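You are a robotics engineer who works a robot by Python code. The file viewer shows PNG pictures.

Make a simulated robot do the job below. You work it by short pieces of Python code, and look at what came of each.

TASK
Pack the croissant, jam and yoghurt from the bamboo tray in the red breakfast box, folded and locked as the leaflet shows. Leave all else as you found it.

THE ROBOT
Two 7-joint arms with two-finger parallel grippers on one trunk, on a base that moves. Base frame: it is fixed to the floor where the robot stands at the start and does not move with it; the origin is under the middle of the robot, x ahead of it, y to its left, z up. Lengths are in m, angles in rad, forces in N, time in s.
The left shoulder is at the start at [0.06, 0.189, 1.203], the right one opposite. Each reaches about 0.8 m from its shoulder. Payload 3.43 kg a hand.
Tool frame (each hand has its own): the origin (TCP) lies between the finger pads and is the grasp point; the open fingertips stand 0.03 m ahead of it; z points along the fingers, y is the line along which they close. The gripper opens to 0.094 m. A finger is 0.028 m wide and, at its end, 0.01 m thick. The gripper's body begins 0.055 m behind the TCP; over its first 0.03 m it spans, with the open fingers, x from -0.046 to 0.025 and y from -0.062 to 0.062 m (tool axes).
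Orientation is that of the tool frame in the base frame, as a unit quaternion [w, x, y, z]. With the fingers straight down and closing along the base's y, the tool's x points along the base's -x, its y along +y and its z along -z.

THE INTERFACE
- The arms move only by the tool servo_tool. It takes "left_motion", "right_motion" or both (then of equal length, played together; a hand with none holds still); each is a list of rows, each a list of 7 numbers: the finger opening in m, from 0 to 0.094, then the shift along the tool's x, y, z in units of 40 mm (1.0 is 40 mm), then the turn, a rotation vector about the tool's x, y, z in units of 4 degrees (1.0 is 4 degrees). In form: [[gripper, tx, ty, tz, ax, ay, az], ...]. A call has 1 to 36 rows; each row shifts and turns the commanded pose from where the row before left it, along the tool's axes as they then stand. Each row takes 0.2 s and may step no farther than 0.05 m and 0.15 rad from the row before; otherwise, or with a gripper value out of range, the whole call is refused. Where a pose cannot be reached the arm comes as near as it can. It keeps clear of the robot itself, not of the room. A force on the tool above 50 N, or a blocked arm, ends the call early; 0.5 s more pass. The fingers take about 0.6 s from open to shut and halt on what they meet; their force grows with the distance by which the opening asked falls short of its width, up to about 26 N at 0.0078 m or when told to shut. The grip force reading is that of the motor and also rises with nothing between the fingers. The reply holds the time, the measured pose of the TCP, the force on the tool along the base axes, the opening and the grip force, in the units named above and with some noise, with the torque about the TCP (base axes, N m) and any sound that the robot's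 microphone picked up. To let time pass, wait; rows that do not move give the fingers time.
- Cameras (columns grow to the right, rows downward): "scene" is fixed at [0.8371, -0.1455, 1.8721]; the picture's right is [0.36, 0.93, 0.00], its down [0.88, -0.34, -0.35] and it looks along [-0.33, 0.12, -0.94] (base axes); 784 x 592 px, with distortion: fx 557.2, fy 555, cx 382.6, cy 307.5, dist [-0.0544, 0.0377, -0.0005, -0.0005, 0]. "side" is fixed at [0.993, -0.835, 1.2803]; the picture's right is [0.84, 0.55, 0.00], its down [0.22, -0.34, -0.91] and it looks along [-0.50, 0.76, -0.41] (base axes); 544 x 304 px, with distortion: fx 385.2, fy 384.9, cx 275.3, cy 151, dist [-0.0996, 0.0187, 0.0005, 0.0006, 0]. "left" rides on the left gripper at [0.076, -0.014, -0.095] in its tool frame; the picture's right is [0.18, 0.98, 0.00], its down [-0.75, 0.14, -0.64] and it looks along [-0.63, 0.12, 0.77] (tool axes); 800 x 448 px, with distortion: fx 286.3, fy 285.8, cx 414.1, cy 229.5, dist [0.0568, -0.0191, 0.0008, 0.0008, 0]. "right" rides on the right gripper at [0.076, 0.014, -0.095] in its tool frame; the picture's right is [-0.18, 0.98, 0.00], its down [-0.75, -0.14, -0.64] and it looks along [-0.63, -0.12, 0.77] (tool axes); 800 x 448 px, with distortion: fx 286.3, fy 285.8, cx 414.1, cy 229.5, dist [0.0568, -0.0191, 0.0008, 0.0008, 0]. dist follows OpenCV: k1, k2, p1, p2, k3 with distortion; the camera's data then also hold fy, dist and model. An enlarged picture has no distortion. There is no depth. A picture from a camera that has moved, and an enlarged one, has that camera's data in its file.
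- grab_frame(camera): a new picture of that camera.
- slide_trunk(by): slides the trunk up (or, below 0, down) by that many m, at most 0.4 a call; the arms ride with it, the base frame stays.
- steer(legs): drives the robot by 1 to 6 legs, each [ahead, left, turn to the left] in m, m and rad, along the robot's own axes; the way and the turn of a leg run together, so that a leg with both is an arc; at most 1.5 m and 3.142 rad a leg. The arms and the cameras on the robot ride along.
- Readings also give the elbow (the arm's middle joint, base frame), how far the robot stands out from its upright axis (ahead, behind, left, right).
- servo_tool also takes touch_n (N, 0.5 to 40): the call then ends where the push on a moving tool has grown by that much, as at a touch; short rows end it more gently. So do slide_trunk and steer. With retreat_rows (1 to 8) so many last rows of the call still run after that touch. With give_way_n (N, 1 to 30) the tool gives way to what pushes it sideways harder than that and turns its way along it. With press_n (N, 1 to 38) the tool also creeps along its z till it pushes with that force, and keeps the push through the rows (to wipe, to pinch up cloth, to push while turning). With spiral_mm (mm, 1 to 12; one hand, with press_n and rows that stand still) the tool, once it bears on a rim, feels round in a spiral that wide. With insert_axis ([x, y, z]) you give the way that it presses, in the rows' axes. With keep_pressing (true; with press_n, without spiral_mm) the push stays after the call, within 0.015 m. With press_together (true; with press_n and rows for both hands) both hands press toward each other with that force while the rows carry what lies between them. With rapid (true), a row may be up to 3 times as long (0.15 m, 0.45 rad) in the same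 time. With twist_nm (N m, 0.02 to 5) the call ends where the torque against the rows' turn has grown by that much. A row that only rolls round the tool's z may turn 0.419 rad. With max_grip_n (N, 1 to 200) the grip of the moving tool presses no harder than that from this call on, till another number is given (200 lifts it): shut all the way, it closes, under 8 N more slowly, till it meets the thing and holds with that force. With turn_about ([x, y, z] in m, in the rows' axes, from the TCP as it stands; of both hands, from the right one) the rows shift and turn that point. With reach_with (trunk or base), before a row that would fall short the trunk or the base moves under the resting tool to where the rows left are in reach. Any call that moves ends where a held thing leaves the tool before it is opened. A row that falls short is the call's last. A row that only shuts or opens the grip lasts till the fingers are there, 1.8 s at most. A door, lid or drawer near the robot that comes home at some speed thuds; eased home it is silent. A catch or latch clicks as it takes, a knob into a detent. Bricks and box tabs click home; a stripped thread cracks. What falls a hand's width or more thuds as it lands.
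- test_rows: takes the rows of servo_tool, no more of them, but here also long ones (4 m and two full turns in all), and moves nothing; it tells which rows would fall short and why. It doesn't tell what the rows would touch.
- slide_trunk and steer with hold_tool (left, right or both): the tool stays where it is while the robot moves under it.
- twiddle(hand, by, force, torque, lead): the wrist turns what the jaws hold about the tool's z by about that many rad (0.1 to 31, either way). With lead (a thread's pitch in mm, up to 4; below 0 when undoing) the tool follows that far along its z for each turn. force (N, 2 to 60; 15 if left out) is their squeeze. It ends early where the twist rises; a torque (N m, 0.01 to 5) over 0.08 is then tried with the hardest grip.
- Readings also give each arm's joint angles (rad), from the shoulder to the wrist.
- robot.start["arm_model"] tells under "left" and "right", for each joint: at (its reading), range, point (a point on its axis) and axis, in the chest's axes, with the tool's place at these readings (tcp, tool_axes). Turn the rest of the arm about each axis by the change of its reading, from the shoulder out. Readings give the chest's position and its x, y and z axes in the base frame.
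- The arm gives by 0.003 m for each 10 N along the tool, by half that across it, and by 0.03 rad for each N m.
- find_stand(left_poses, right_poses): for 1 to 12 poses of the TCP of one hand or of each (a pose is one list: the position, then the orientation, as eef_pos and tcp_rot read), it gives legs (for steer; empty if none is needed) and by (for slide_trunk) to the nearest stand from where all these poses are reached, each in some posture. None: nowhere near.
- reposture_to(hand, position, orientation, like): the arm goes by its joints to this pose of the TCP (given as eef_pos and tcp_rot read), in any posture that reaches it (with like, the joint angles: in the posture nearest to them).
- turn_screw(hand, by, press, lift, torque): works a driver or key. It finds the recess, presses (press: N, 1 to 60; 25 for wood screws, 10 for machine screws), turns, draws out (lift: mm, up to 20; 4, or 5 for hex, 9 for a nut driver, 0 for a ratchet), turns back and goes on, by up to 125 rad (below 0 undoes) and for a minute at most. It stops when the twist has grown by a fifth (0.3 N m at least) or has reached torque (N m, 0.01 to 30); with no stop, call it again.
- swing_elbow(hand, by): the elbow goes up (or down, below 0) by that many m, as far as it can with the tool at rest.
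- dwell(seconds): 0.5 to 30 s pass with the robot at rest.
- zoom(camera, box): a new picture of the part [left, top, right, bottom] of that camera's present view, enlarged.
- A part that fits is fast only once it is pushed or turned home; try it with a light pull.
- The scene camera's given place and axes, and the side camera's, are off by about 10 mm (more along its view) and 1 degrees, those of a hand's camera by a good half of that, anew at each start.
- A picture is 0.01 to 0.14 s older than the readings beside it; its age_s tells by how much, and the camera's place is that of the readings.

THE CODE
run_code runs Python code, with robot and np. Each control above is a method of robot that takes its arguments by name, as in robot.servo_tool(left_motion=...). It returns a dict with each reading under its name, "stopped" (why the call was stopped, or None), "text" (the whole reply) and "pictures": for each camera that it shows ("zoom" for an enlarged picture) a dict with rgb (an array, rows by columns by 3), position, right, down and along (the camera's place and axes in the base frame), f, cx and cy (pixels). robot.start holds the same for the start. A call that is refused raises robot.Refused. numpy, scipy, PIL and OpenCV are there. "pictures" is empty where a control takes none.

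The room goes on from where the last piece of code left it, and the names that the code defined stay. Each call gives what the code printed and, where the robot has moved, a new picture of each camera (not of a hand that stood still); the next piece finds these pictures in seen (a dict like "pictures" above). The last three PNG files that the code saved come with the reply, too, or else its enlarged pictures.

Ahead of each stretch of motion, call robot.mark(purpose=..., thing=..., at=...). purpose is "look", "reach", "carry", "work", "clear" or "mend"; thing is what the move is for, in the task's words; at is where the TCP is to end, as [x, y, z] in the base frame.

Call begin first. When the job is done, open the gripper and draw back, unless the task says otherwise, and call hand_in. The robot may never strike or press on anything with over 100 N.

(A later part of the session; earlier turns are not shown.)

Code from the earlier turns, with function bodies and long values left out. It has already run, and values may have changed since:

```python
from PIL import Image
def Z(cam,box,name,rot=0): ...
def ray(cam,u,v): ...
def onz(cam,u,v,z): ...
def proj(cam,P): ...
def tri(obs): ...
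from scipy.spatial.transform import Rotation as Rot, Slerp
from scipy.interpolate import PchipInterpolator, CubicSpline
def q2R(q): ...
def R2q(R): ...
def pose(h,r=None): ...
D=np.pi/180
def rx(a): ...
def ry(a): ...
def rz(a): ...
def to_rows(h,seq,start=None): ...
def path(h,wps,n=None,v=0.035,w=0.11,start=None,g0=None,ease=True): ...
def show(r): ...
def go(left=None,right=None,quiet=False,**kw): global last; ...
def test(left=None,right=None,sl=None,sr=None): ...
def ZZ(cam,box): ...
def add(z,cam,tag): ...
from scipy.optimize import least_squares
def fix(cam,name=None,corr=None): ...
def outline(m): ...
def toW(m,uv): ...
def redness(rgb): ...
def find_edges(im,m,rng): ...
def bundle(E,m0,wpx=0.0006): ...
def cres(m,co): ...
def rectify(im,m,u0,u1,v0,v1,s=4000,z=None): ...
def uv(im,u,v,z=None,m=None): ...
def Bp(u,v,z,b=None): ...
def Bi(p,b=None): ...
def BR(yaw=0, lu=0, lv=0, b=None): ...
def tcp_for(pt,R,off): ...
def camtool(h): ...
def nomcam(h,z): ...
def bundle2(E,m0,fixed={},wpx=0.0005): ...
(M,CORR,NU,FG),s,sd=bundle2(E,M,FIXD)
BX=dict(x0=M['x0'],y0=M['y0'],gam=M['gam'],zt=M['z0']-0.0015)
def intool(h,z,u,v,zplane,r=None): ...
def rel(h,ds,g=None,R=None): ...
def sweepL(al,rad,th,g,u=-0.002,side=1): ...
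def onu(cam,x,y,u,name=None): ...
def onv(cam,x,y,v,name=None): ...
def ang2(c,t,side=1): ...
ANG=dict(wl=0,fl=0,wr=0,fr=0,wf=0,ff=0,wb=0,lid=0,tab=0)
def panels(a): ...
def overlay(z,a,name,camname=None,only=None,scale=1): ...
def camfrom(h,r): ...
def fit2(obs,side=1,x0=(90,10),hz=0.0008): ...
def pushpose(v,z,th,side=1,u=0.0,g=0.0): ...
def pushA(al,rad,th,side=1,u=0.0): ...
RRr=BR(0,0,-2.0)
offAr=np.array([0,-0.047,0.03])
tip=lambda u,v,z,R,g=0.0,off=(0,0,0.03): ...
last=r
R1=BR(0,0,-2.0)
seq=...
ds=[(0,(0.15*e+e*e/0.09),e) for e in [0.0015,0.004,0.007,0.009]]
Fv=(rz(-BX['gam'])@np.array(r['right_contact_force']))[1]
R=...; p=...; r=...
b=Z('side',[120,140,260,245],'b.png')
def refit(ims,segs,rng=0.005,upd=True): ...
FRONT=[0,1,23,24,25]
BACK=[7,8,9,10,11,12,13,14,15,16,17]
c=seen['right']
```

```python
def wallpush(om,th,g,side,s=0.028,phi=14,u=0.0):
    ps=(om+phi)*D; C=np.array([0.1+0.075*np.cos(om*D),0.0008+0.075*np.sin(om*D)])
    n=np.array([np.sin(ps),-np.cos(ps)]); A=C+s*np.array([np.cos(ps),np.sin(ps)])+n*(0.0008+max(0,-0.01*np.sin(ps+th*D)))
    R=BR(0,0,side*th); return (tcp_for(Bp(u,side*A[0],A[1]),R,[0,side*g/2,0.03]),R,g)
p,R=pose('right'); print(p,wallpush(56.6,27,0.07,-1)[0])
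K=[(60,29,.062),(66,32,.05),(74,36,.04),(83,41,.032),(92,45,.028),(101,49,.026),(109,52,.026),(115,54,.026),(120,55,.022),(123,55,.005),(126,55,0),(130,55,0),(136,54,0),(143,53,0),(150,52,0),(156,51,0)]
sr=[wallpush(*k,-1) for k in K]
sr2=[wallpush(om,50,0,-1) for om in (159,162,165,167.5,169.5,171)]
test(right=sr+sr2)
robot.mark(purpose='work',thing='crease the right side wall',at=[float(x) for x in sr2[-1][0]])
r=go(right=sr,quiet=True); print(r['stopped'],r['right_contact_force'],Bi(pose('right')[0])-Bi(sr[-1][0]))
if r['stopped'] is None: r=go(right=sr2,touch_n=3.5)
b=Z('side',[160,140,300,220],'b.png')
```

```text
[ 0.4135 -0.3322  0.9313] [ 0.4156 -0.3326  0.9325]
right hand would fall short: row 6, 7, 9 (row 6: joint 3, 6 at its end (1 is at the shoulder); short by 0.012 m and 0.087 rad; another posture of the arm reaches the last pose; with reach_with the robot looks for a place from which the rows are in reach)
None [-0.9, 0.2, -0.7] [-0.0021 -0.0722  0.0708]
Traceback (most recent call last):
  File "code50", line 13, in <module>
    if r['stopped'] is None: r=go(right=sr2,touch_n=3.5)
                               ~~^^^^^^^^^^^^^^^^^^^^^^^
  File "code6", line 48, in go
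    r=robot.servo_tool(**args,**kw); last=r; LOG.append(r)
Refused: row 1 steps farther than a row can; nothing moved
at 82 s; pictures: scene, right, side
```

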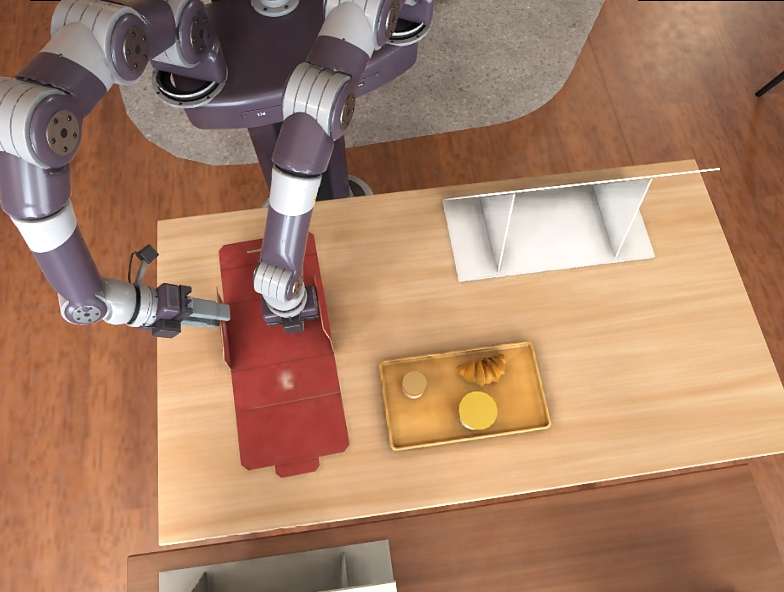

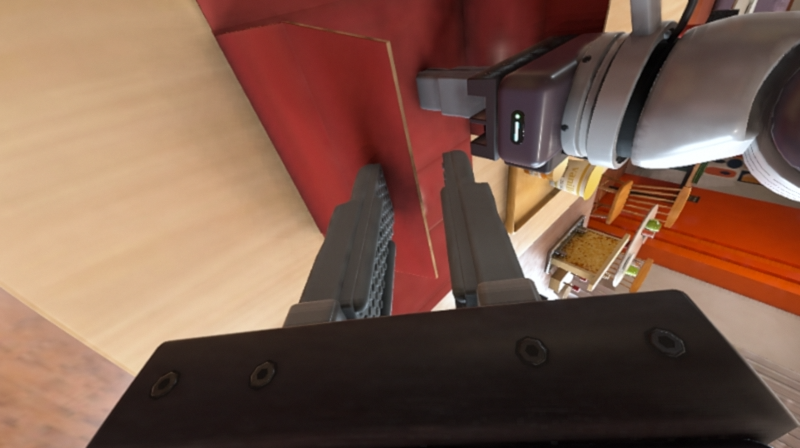

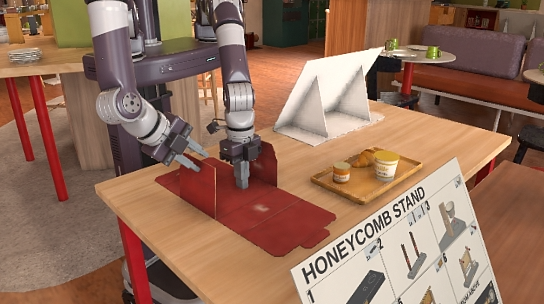

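```python
print(last['text'])
AM=robot.start['arm_model']
def chest(r=None):
    r=r or last; return np.array(r['chest position']),np.array(r['chest axes']).T
def FK(h,q,ch=None):
    m=AM[h]; R=np.eye(3); t=np.zeros(3); pts=[]
    for i in range(7):
        pnt=np.array(m['point'][i]); ax=np.array(m['axis'][i]); ax=ax/np.linalg.norm(ax)
        pts.append(R@pnt+t)
        Ri=Rot.from_rotvec(ax*(q[i]-m['at'][i])).as_matrix()
        t=R@(pnt-Ri@pnt)+t; R=R@Ri
    p=R@np.array(m['tcp'])+t; Rt=R@np.array(m['tool_axes']).T
    c,Rc=ch or chest()
    return c+Rc@p,Rc@Rt,[c+Rc@x for x in pts]
def IK(h,p,R,q0,ch=None):
    lo,hi=np.array(AM[h]['range']).T; q0=np.clip(q0,lo+0.031,hi-0.031)
    def res(q):
        pp,RR_,_=FK(h,q,ch); return np.r_[(pp-p)*100,Rot.from_matrix(R.T@RR_).as_rotvec()*20,(q-q0)*0.03]
    s=least_squares(res,q0,bounds=(lo+0.03,hi-0.03))
    return s.x,np.linalg.norm(s.fun[:3])/100,np.linalg.norm(s.fun[3:6])/20
for h in ('left','right'):
    q=np.array(last[h+'_joint angles']); p,R,_=FK(h,q); print(h,q,p-pose(h)[0],Rot.from_matrix(R.T@pose(h)[1]).magnitude())
def simik(h,seq,q=None,ch=None,every=1):
    q=np.array(last[h+'_joint angles']) if q is None else q
    for i,(p,R,g) in enumerate(seq):
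        q,ep,er=IK(h,p,R,q,ch)
        if i%every==0 or ep>0.001 or er>0.005: print(i,q.round(2),round(ep,4),round(er,3))
    return q
p,R=pose('right'); print(Bi(p+R@[0,-last['right_width']/2,0.03]),np.degrees(np.arcsin((rz(-BX['gam'])@R)[:2,2])))
```

```text
t: 81.7
left_eef_pos: [0.4458, -0.1617, 0.8327]
left_tcp_rot: [0.002, 0.093, 0.996, -0.001]
left_contact_force: [-0.8, 3.8, 16.1]
left_still pressing with: 16
left_moment: [0.13, 0.06, -0.01]
left_width: 0.0
left_grip_force: 18.4
left_joint angles: [-0.737, 1.328, 0.169, 0.923, 0.0, 0.716, 0.55]
left_elbow: [0.2921, -0.0234, 1.2166]
right_eef_pos: [0.4193, -0.2997, 0.9334]
right_tcp_rot: [0.036, 0.085, 0.923, 0.375]
right_contact_force: [-0.9, 0.2, -0.7]
right_moment: [-0.01, 0.0, 0.02]
right_width: 0.0256
right_grip_force: 0.2
right_joint angles: [0.644, 0.953, 0.22, 1.613, 0.86, 0.969, -1.185]
right_elbow: [0.2926, -0.3602, 1.324]
right hand out of reach, approached as far as the arm can: row 6 (row 6: joint 3, 6 at its end (1 is at the shoulder); short by 0.012 m and 0.087 rad)
right joints allow a turn about the tool's z of: [4.189, -1.745]
trunk travel left (down, up): [-0.775, 0.215]
robot x, y, heading: [0.0002, 0.0018, 0.004]
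stands out: [0.5, 0.253, 0.28, 0.493]
chest position: [0.0016, -0.0012, 1.2018]
chest axes: [[1.0, 0.0, -0.0006], [0.0, 1.0, 0.001], [0.0006, -0.001, 1.0]]
left [-0.737  1.328  0.169  0.923  0.     0.716  0.55 ] [ 0.0001  0.     -0.0001] 0.001555481434230625
right [ 0.644  0.953  0.22   1.613  0.86   0.969 -1.185] [0.     0.0007 0.0017] 0.0014621963979624959
[-0.002  -0.089   0.1027] [ 0.4566 44.2332]
at 82 s; pictures: none, as the robot has not moved
```

```python
print(robot.test_rows(right_motion=[[0.026,0,0,0,0,0,0]])['text'])
def wallpush(om,th,g,side,lu=0,s=0.028,phi=14,u=0.0):
    ps=(om+phi)*D; C=np.array([0.1+0.075*np.cos(om*D),0.0008+0.075*np.sin(om*D)])
    n=np.array([np.sin(ps),-np.cos(ps)]); A=C+s*np.array([np.cos(ps),np.sin(ps)])+n*0.0008
    R=BR(0,lu,side*th); n3=rz(BX['gam'])@np.array([0,side*n[0],n[1]])
    off0=np.array([0,side*g/2,0.03]); cs=[np.array([x,side*(g/2+y),0.03]) for x in (-0.0125,0.0125) for y in (0,0.01)]
    dep=max(-(R@(c-off0))@n3 for c in cs)
    return (tcp_for(Bp(u,side*A[0],A[1])+n3*dep,R,off0),R,g)
for lu in (-15,-22,-30):
    K=[(95,45,.026,lu*0.25),(100,47,.026,lu*0.5),(106,50,.026,lu*0.75),(113,53,.026,lu),(119,55,.022,lu),(122,55,.005,lu),(125,55,0,lu),(130,55,0,lu),(136,54,0,lu),(143,52,0,lu),(150,50,0,lu),(156,48,0,lu)]
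    sr=[wallpush(k[0],k[1],k[2],-1,k[3]) for k in K]
    sr2=[wallpush(om,47,0,-1,lu) for om in (159,162,165,167.5,169.5,171)]
    print(lu); test(right=sr+sr2)
```

```text
every row is in reach
-15
right hand would fall short: row 5 (row 5: joint 6 at its end (1 is at the shoulder); short by 0.008 m and 0.035 rad; another posture of the arm reaches the last pose; with reach_with the robot looks for a place from which the rows are in reach)
-22
right hand would fall short: row 5 (row 5: joint 6 at its end (1 is at the shoulder); short by 0.009 m and 0.052 rad; another posture of the arm reaches the last pose; with reach_with the robot looks for a place from which the rows are in reach)
-30
right hand would fall short: row 4, 6 (row 4: joint 6 at its end (1 is at the shoulder); short by 0.007 m and 0.087 rad; another posture of the arm reaches the last pose; with reach_with the robot looks for a place from which the rows are in reach)
at 82 s; pictures: scene, side
```

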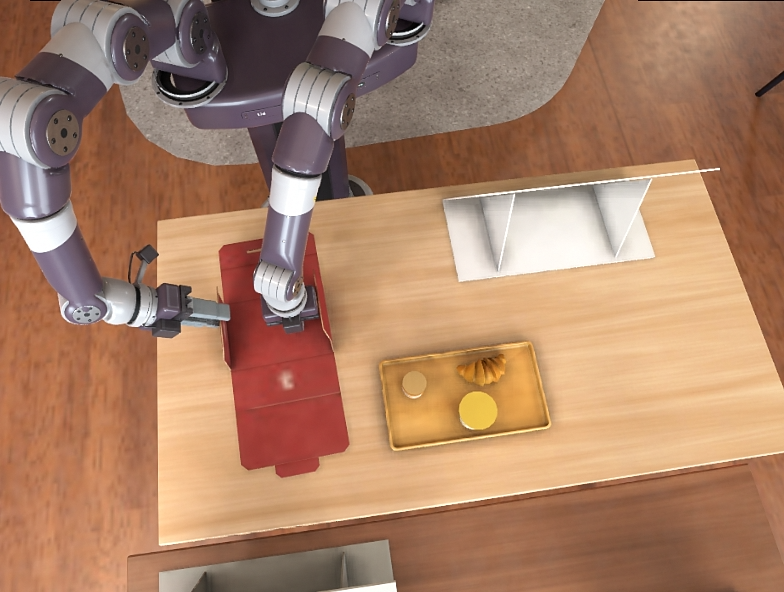

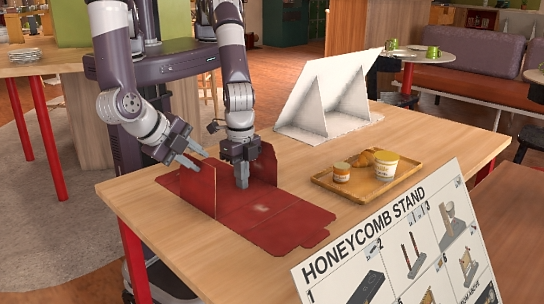

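```python
def ok(left=None,right=None): return 'every row is in reach' in test(left=left,right=right)['text']
lu=-17
K=[(96,44,.026,lu*0.3),(103,46,.026,lu*0.6),(110,48,.026,lu*0.9),(117,49.5,.024,lu),(123,50,.022,lu),(125,50,.005,lu),(127,50,0,lu),(131,49,0,lu),(137,48,0,lu),(144,46,0,lu),(151,45,0,lu),(157,44,0,lu)]
sr=[wallpush(k[0],k[1],k[2],-1,k[3]) for k in K]
sr2=[wallpush(om,43,0,-1,lu) for om in (159.5,162,165,167.5,169.5,171)]
if ok(right=sr+sr2):
    robot.mark(purpose='work',thing='crease the right side wall',at=[float(x) for x in sr2[-1][0]])
    r=go(right=sr,quiet=True); err=Bi(pose('right')[0])-Bi(sr[-1][0]); print(r['stopped'],r['right_contact_force'],err)
    if r['stopped'] is None and np.linalg.norm(err)<0.005: r=go(right=sr2,touch_n=3.5)
b=Z('side',[160,140,300,220],'b.png')
```

```text
every row is in reach
None [-1.1, -0.2, 0.7] [ 0.0012  0.0017 -0.0003]
left [ 0.4458 -0.1621  0.8327] z-axis [ 0.0036 -0.0044 -1.    ] y-axis [ 0.1851  0.9827 -0.0036] F [0.5, 2.7, 15.1] M [0.13, 0.06, 0.01] w 0.0 gf 18.2
right [ 0.4281 -0.2168  0.8427] z-axis [ 0.4066  0.5921 -0.6957] y-axis [0.122  0.7195 0.6837] F [0.1, 0.7, -0.5] M [-0.01, -0.02, -0.02] w 0.0001 gf 20.1
t 86.9 stopped None
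right joints allow a turn about the tool's z of: [4.887, -1.571]
at 87 s; pictures: scene, right, side, b.png
```

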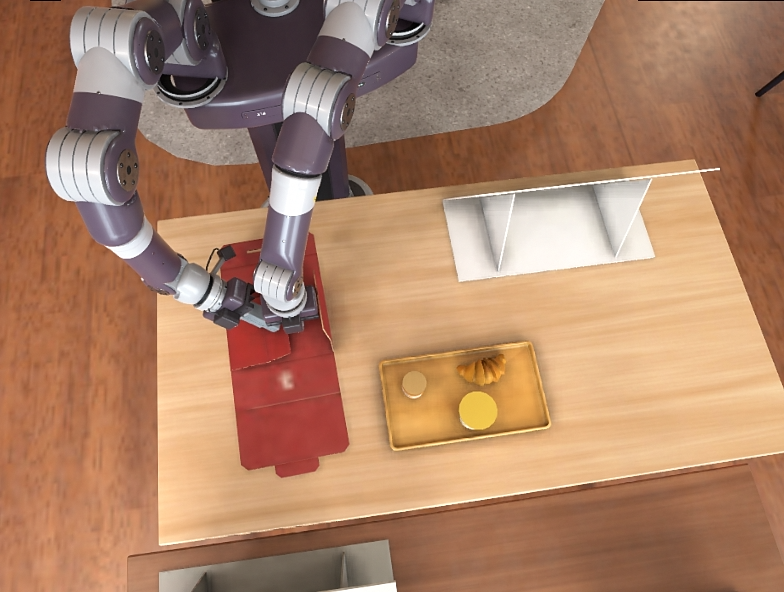

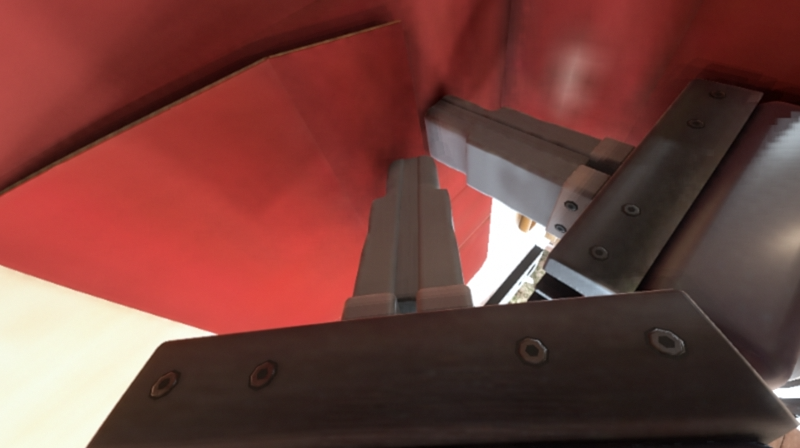

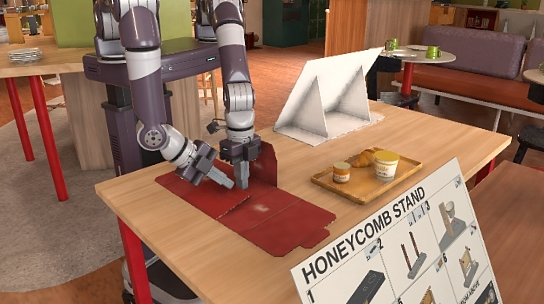

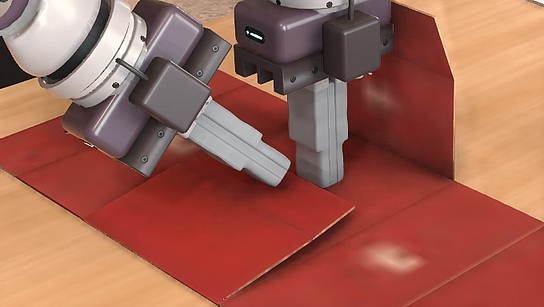

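```python
c=seen['right']
x=fit2([(c,'right','c',-.068,268,57),(c,'right','t',-.058,400,21),(b,'side','c',.068,309,241),(b,'side','t',.058,354,208),(b,'side','b',.068,220,302)],side=-1,x0=(168,12))
ANG.update(wr=x[0],fr=x[1]); overlay(b,ANG,'b.png','side',scale=2)
p,R=pose('right'); print([Bi(p+R@[xx,-0.01,0.03]) for xx in (-.0125,.0125)])
```

```text
[172.8683   6.9456] [-1.2  0.2 -1.  -0.3  2.1 -1.1  0.6 -1.2 -2.   0.3]
[array([ 0.0129, -0.0077,  0.0174]), array([-0.011 , -0.0028,  0.0119])]
at 87 s; pictures: b.png
```

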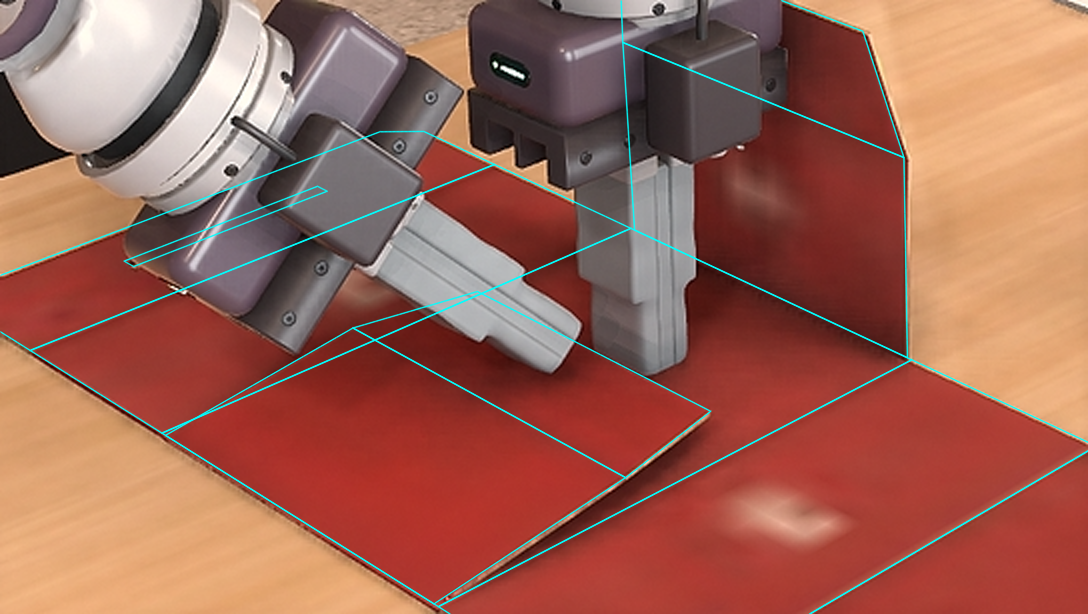

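```python
def closedpush(om,th,side,lu=0,s=0.026,phi=8,u=0.0,gap=0.0):
    ps=(om+phi)*D; C=np.array([0.1+0.075*np.cos(om*D),0.0008+0.075*np.sin(om*D)])
    n=np.array([np.sin(ps),-np.cos(ps)]); A=C+s*np.array([np.cos(ps),np.sin(ps)])+n*(0.0008+gap)
    R=BR(0,lu,side*th); n3=rz(BX['gam'])@np.array([0,side*n[0],n[1]])
    off0=np.array([0,0,0.03]); cs=[np.array([x,y,0.03]) for x in (-0.0125,0.0125) for y in (-0.01,0.01)]
    dep=max(-(R@(c-off0))@n3 for c in cs)
    return (tcp_for(Bp(u,side*A[0],A[1])+n3*dep,R,off0),R,0.0)
sr=[closedpush(om,th,-1,lu) for om,th,lu in [(168,42,-16),(161,41,-14),(152,39,-12),(142,37,-10),(131,34,-7),(120,30,-4),(109,26,-2),(99,22,0),(91,18,0),(85,14,0)]]
def Btip(v,z,g,side,th=0,u=0.0):
    R=BR(0,0,side*th); return (tcp_for(Bp(u,side*v,z),R,[0,-side*g/2,0.03]),R,g)
sr+=[Btip(0.116,0.115,0.004,-1,10),Btip(0.113,0.131,0.012,-1,6),Btip(0.102,0.136,0.02,-1,2),Btip(0.097,0.134,0.024,-1,0),Btip(0.096,0.132,0.024,-1,0)]
if ok(right=sr):
    robot.mark(purpose='reach',thing='right side flap',at=[float(x) for x in sr[-1][0]])
    r=go(right=sr)
b=Z('side',[160,125,280,225],'b.png'); a=Z('right',[300,0,560,330],'a.png')
```

```text
every row is in reach
left [ 0.4458 -0.1621  0.8327] z-axis [ 0.0014 -0.0062 -1.    ] y-axis [ 0.1871  0.9823 -0.0058] F [-0.2, 2.0, 15.8] M [0.08, 0.09, -0.02] w 0.0 gf 17.9
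right [ 0.4206 -0.3055  0.9624] z-axis [-0.0023 -0.0038 -1.    ] y-axis [ 0.1773  0.9841 -0.0042] F [1.0, 0.1, 0.4] M [0.01, 0.04, -0.03] w 0.0243 gf 0.0
t 90.4 stopped None
right joints allow a turn about the tool's z of: [3.142, -2.793]
at 90 s; pictures: scene, right, side, b.png, a.png
```

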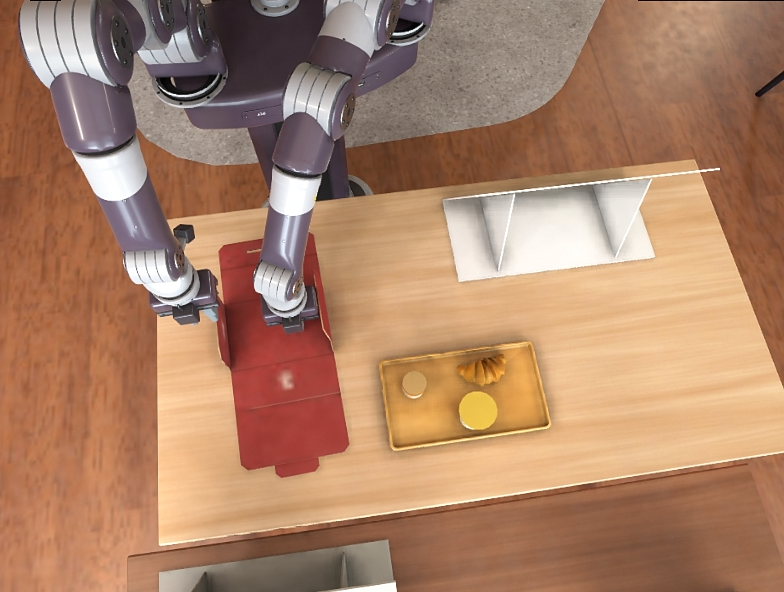

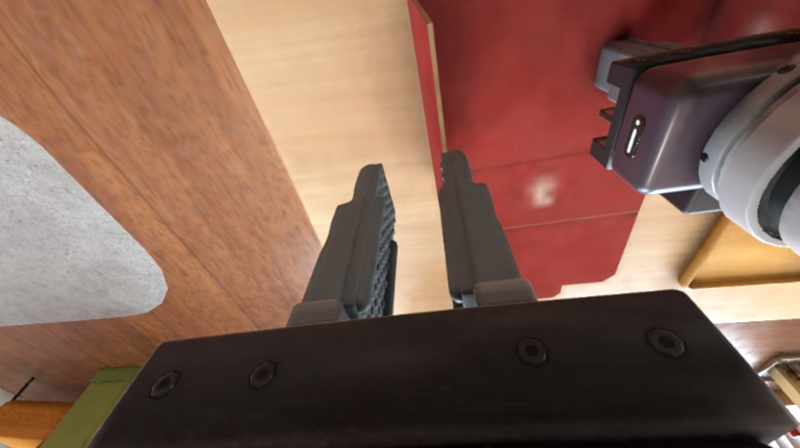

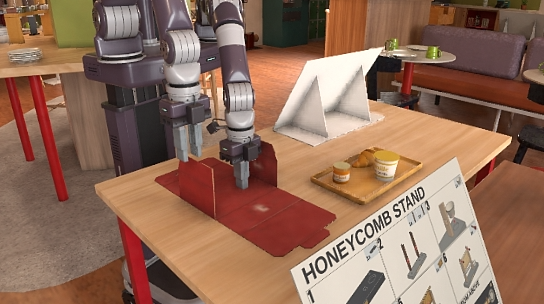

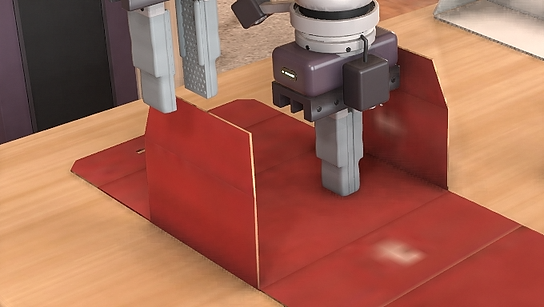

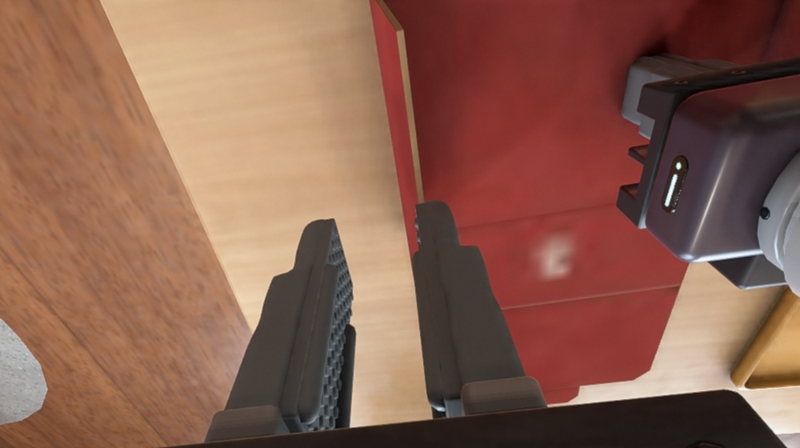

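```python
c=seen['right']
x=fit2([(a,'right','t',-.058,400,31),(b,'side','c',.068,254,186),(b,'side','t',.058,250,132),(b,'side','b',.068,259,289)],side=-1,x0=(90,8))
ANG.update(wr=x[0],fr=x[1]); overlay(b,ANG,'b.png','side',scale=2)
p,R=pose('right'); print('B inner corner',Bi(p+R@[0,0.012,0.03]))
print([Bi(intool('right',a,*k,0.8003+0.120)) for k in [(400,31),(419,190)]])
w,f_=x[0]*D,(x[0]+x[1])*D; print('tip',0.1+0.075*np.cos(w)+0.045*np.cos(f_),0.0008+0.075*np.sin(w)+0.045*np.sin(f_))
```

```text
[93.8543  1.4604] [ 0.6  1.2  2.4  6.5 -0.6 -0.4 -0.7 -0.7]
B inner corner [ 0.0001 -0.0943  0.1321]
[array([-0.0558, -0.0913,  0.12  ]), array([-0.0117, -0.0916,  0.12  ])]
tip 0.0907903883885688 0.12043691176807364
at 90 s; pictures: b.png
```

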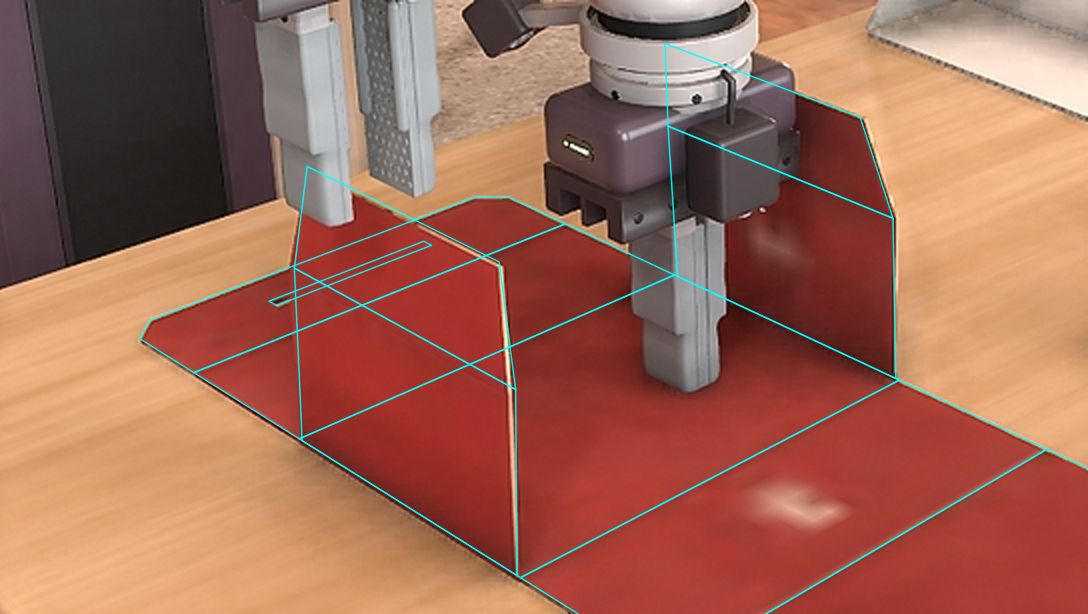

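```python
z1=Z('side',[170,160,260,222],'a.png'); Image.fromarray(z1['rgb']).resize((1088,614),Image.BICUBIC).save('a.png')
z2=Z('scene',[165,285,295,383],'b.png')
z3=Z('right',[360,0,493,75],'c.png')
```

```text
at 90 s; pictures: a.png, b.png, c.png
```

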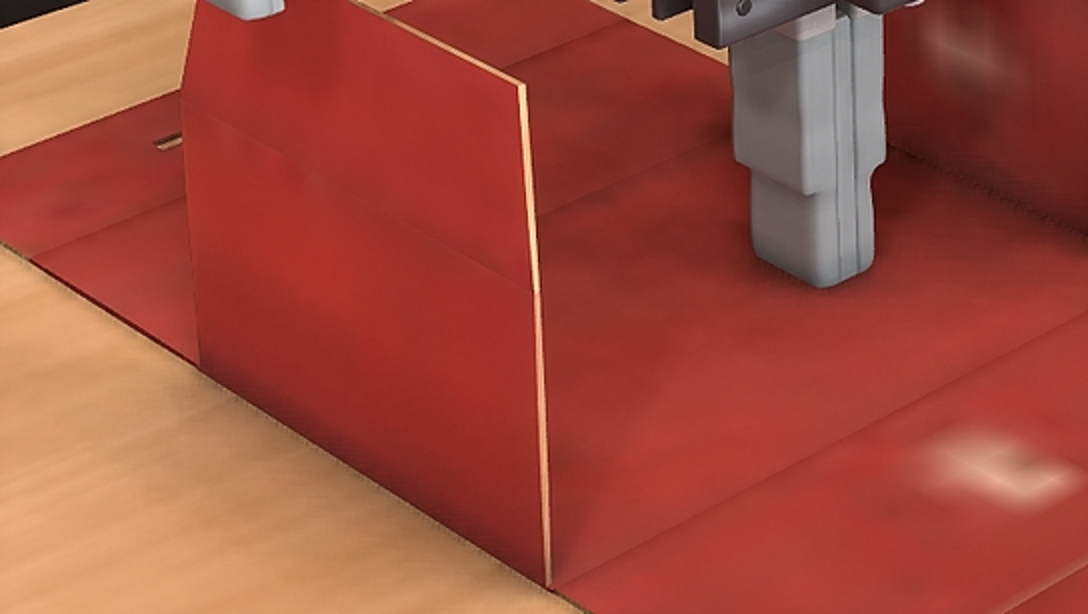

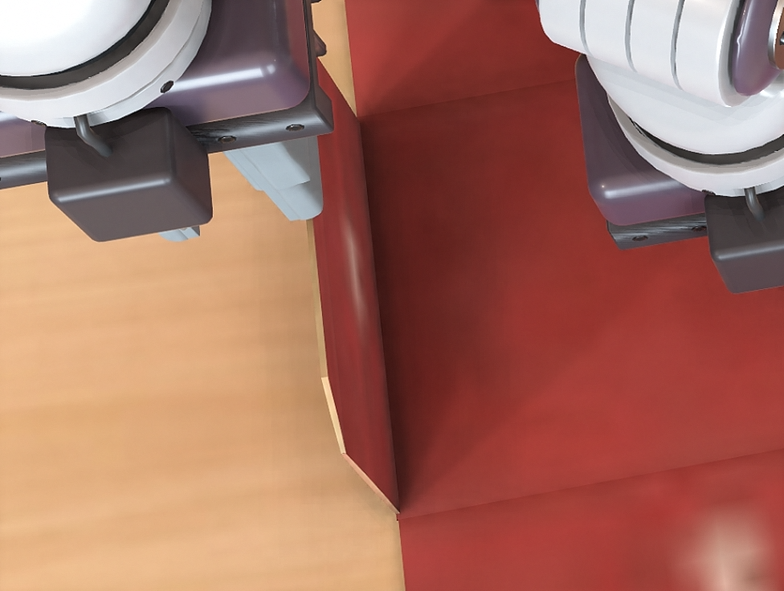

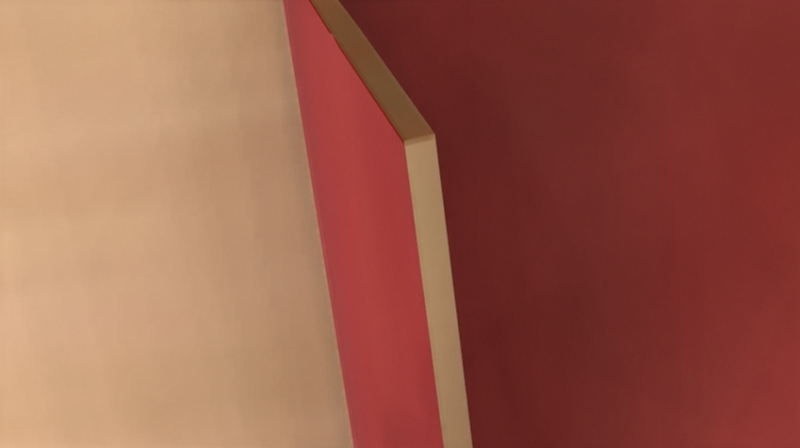

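```python
for nm,ob in (('t',[(z1,522/2-.25,85/2-.25),(z2,325,377)]),('c',[(z1,537/2-.25,291/2-.25),(z2,344,453)]),('b',[(z1,548/2-.25,585/2-.25),(z2,399,514)])):
    p,e=tri([(fix(ob[0][0],'side'),*ob[0][1:]),(fix(ob[1][0],'scene'),*ob[1][1:])]); print(nm,Bi(p),e)
    globals()['P_'+nm]=Bi(p)
w=np.arctan2(P_c[2]-P_b[2],-(P_c[1]-P_b[1]))/D; f_=np.arctan2(P_t[2]-P_c[2],-(P_t[1]-P_c[1]))/D; print(w,f_-w)
```

```text
t [ 0.0584 -0.0905  0.119 ] [0.0002, 0.0002]
c [ 0.0684 -0.0977  0.0752] [0.0001, 0.0001]
b [ 0.0686 -0.1     0.0006] [0.0002, 0.0002]
91.82477250907442 7.3932299831851225
at 90 s; pictures: none, as the robot has not moved
```

```python
def flappose(phi,om,side,vA=None,d=0.0055,gapA=0.005,u=0.0):
    ps=(om+phi)*D; C=np.array([0.1+0.0745*np.cos(om*D),0.0008+0.0745*np.sin(om*D)])
    e=np.array([np.cos(ps),np.sin(ps)]); n=np.array([np.sin(ps),-np.cos(ps)])
    B=C+0.0445*e+0.001*n+[d,0] if om+phi<=180 else C+(0.0445-d)*e+0.001*n
    vA=C[0]+gapA if vA is None else vA
    return Btip(B[0],B[1],vA-B[0],side,0,u)
KF=[(7,92),(18,88),(28,84.5),(38,81.5),(50,79),(62,77.5),(75,77),(88,77),(101,77),(113,78),(124,80)]
sr=[Btip(0.097,0.126,0.026,-1),Btip(0.097,0.1215,0.027,-1)]+[flappose(ph,om,-1,vA=0.124,d=0.0062) for ph,om in KF]
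for s in sr: print(Bi(s[0]+s[1]@[0,s[2]/2,0.03]),round(s[2],4))
if ok(right=sr):
    robot.mark(purpose='work',thing='fold in the right side flap',at=[float(x) for x in sr[-1][0]])
    r=go(right=sr)
b=Z('side',[160,135,280,225],'b.png'); a=Z('right',[250,0,560,330],'a.png')
```

```text
[ 0.    -0.097  0.126] 0.026
[ 0.     -0.097   0.1215] 0.027
[-0.     -0.0976  0.1194] 0.0264
[-0.     -0.0975  0.1183] 0.0265
[ 0.     -0.0972  0.1165] 0.0268
[-0.     -0.0962  0.1137] 0.0278
[-0.     -0.0932  0.1091] 0.0308
[-0.     -0.0891  0.1032] 0.0349
[ 0.     -0.0841  0.0952] 0.0399
[ 0.     -0.0802  0.0859] 0.0438
[ 0.     -0.0785  0.0759] 0.0455
[ 0.     -0.0777  0.0673] 0.0463
[-0.     -0.0775  0.0595] 0.0465
every row is in reach
left [ 0.4458 -0.1618  0.8313] z-axis [ 0.0012 -0.0081 -1.    ] y-axis [ 0.1871  0.9823 -0.0078] F [-0.6, 1.3, 14.8] M [0.06, 0.06, 0.03] w 0.0 gf 17.8
right [ 0.4221 -0.2998  0.8894] z-axis [-0.0015  0.0062 -1.    ] y-axis [0.1753 0.9845 0.0058] F [1.0, 0.6, 1.1] M [0.02, -0.05, 0.01] w 0.0461 gf 0.5
t 93.5 stopped None
right joints allow a turn about the tool's z of: [1.222, -2.793]
at 94 s; pictures: scene, right, side, b.png, a.png
```

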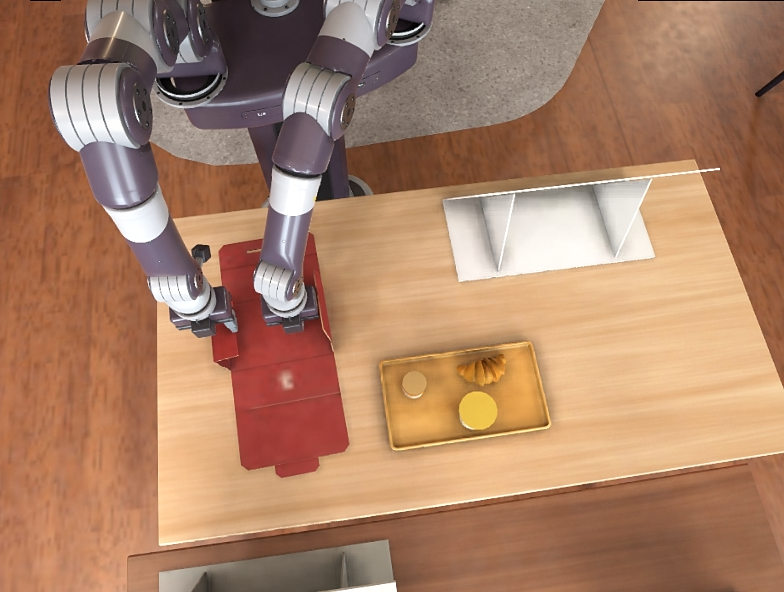

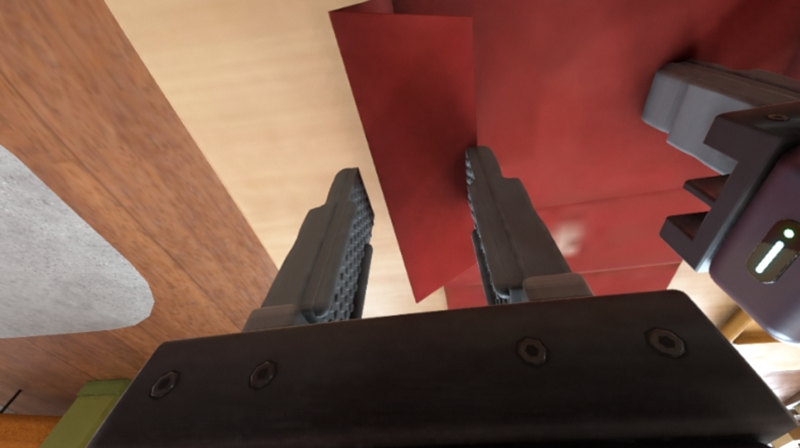

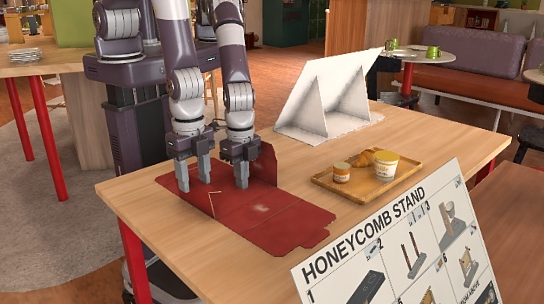

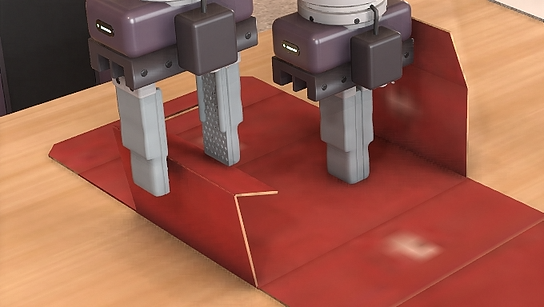

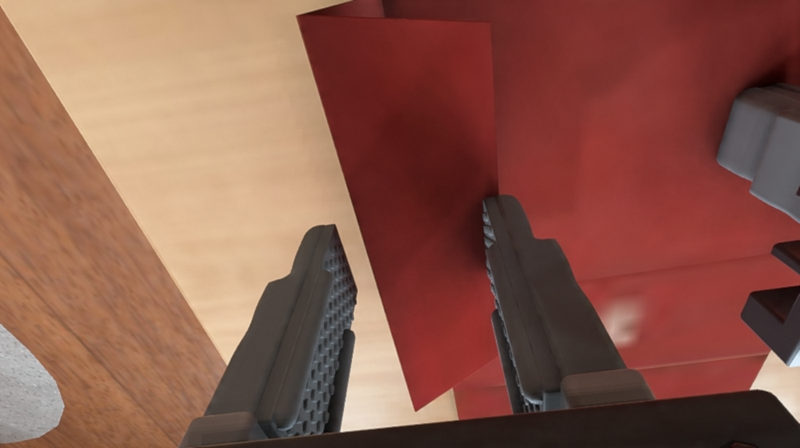

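```python
KF2=[(133,81,0.009),(143,82.5,0.006),(152,84.5,0.004),(160,87,0.002),(166,89,0.001),(170,90,0.001),(170,90,0.001),(170,90,0.001)]
sr=[flappose(ph,om,-1,d=0.0075,gapA=ga) for ph,om,ga in KF2]
for s in sr: print(Bi(s[0]+s[1]@[0,s[2]/2,0.03]),round(s[2],4))
robot.mark(purpose='work',thing='crease the right side flap',at=[float(x) for x in sr[-1][0]])
r=go(right=sr)
b=Z('side',[160,135,280,225],'b.png'); a=Z('right',[250,0,560,330],'a.png')
```

```text
[-0.     -0.0804  0.0545] 0.0402
[ 0.     -0.0831  0.049 ] 0.0326
[ 0.     -0.0859  0.0447] 0.0253
[-0.     -0.0885  0.0415] 0.0174
[-0.     -0.0908  0.0398] 0.0115
[ 0.     -0.0926  0.039 ] 0.0084
[ 0.     -0.0926  0.039 ] 0.0084
[ 0.     -0.0926  0.039 ] 0.0084
left [ 0.4457 -0.1617  0.8312] z-axis [ 0.007  -0.0107 -0.9999] y-axis [ 0.1852  0.9827 -0.0092] F [1.9, 0.9, 16.7] M [0.02, 0.1, -0.03] w 0.0 gf 18.3
right [ 0.4216 -0.2969  0.8792] z-axis [ 0.0013 -0.0081 -1.    ] y-axis [ 0.1734  0.9848 -0.0078] F [-2.3, -0.7, 26.1] M [-0.1, 0.02, 0.0] w 0.0098 gf 1.5
t 95.8 stopped None
right joints allow a turn about the tool's z of: [1.047, -2.967]
at 96 s; pictures: scene, right, side, b.png, a.png
```

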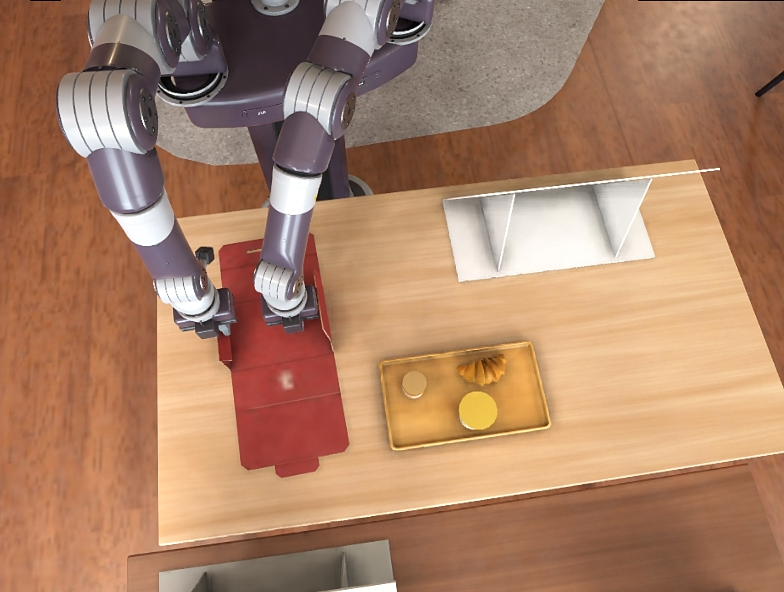

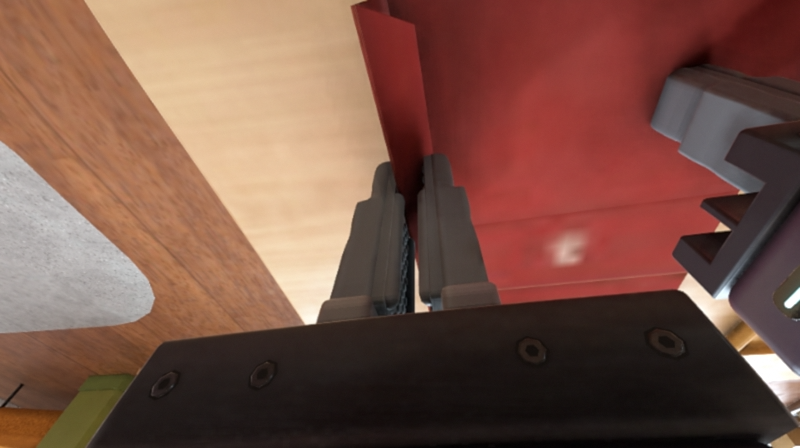

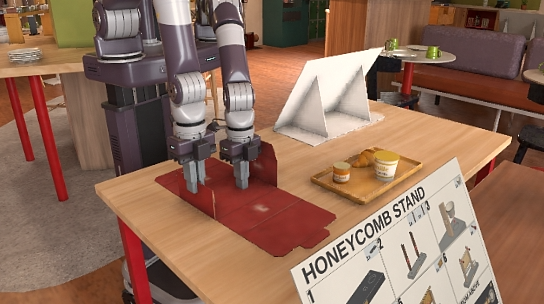

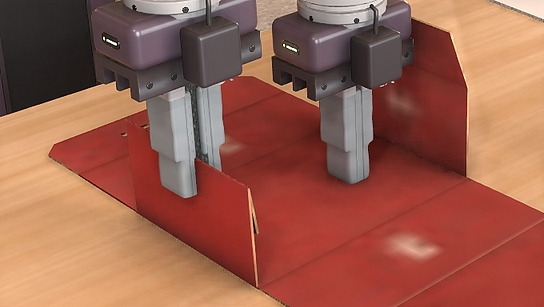

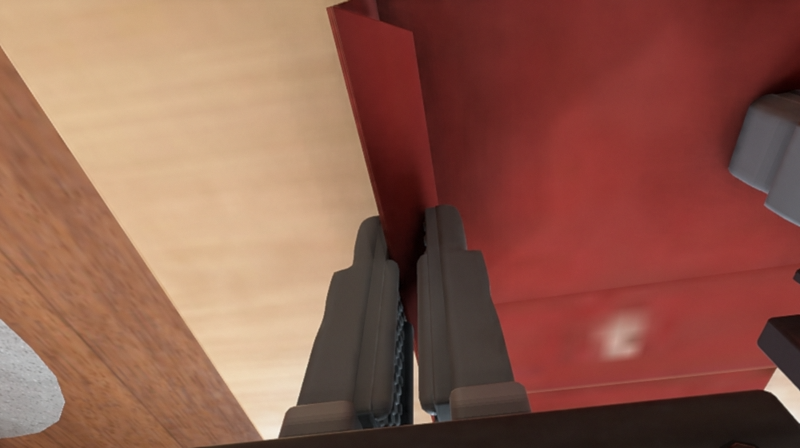

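```python
p,R=pose('right')
robot.mark(purpose='work',thing='crease the right side flap',at=[float(x) for x in p+[0,0,0.002]])
r=go(right=[(p+[0,0,z],R,g) for z,g in ((0.005,0.0115),(0.010,0.0115),(0.012,0.0115),(0.012,0.0062),(0.012,0.0062),(0.012,0.0062),(0.012,0.0062))])
z1=Z('side',[170,160,260,222],'b.png'); Image.fromarray(z1['rgb']).resize((1088,614),Image.BICUBIC).save('b.png')
z2=Z('scene',[165,285,295,383],'c.png'); a=Z('right',[300,0,500,112],'a.png')
```

```text
left [ 0.4458 -0.1619  0.8313] z-axis [ 0.0016 -0.0042 -1.    ] y-axis [ 0.1871  0.9823 -0.0038] F [-0.7, 2.0, 15.7] M [0.05, 0.1, 0.0] w 0.0 gf 18.9
right [ 0.4207 -0.296   0.8826] z-axis [ 0.0015 -0.0062 -1.    ] y-axis [ 0.1734  0.9848 -0.0058] F [1.2, -0.2, -0.2] M [0.01, -0.05, 0.01] w 0.0064 gf 1.5
t 97.5 stopped None
right joints allow a turn about the tool's z of: [1.047, -2.967]
at 98 s; pictures: scene, right, side, b.png, c.png, a.png
```

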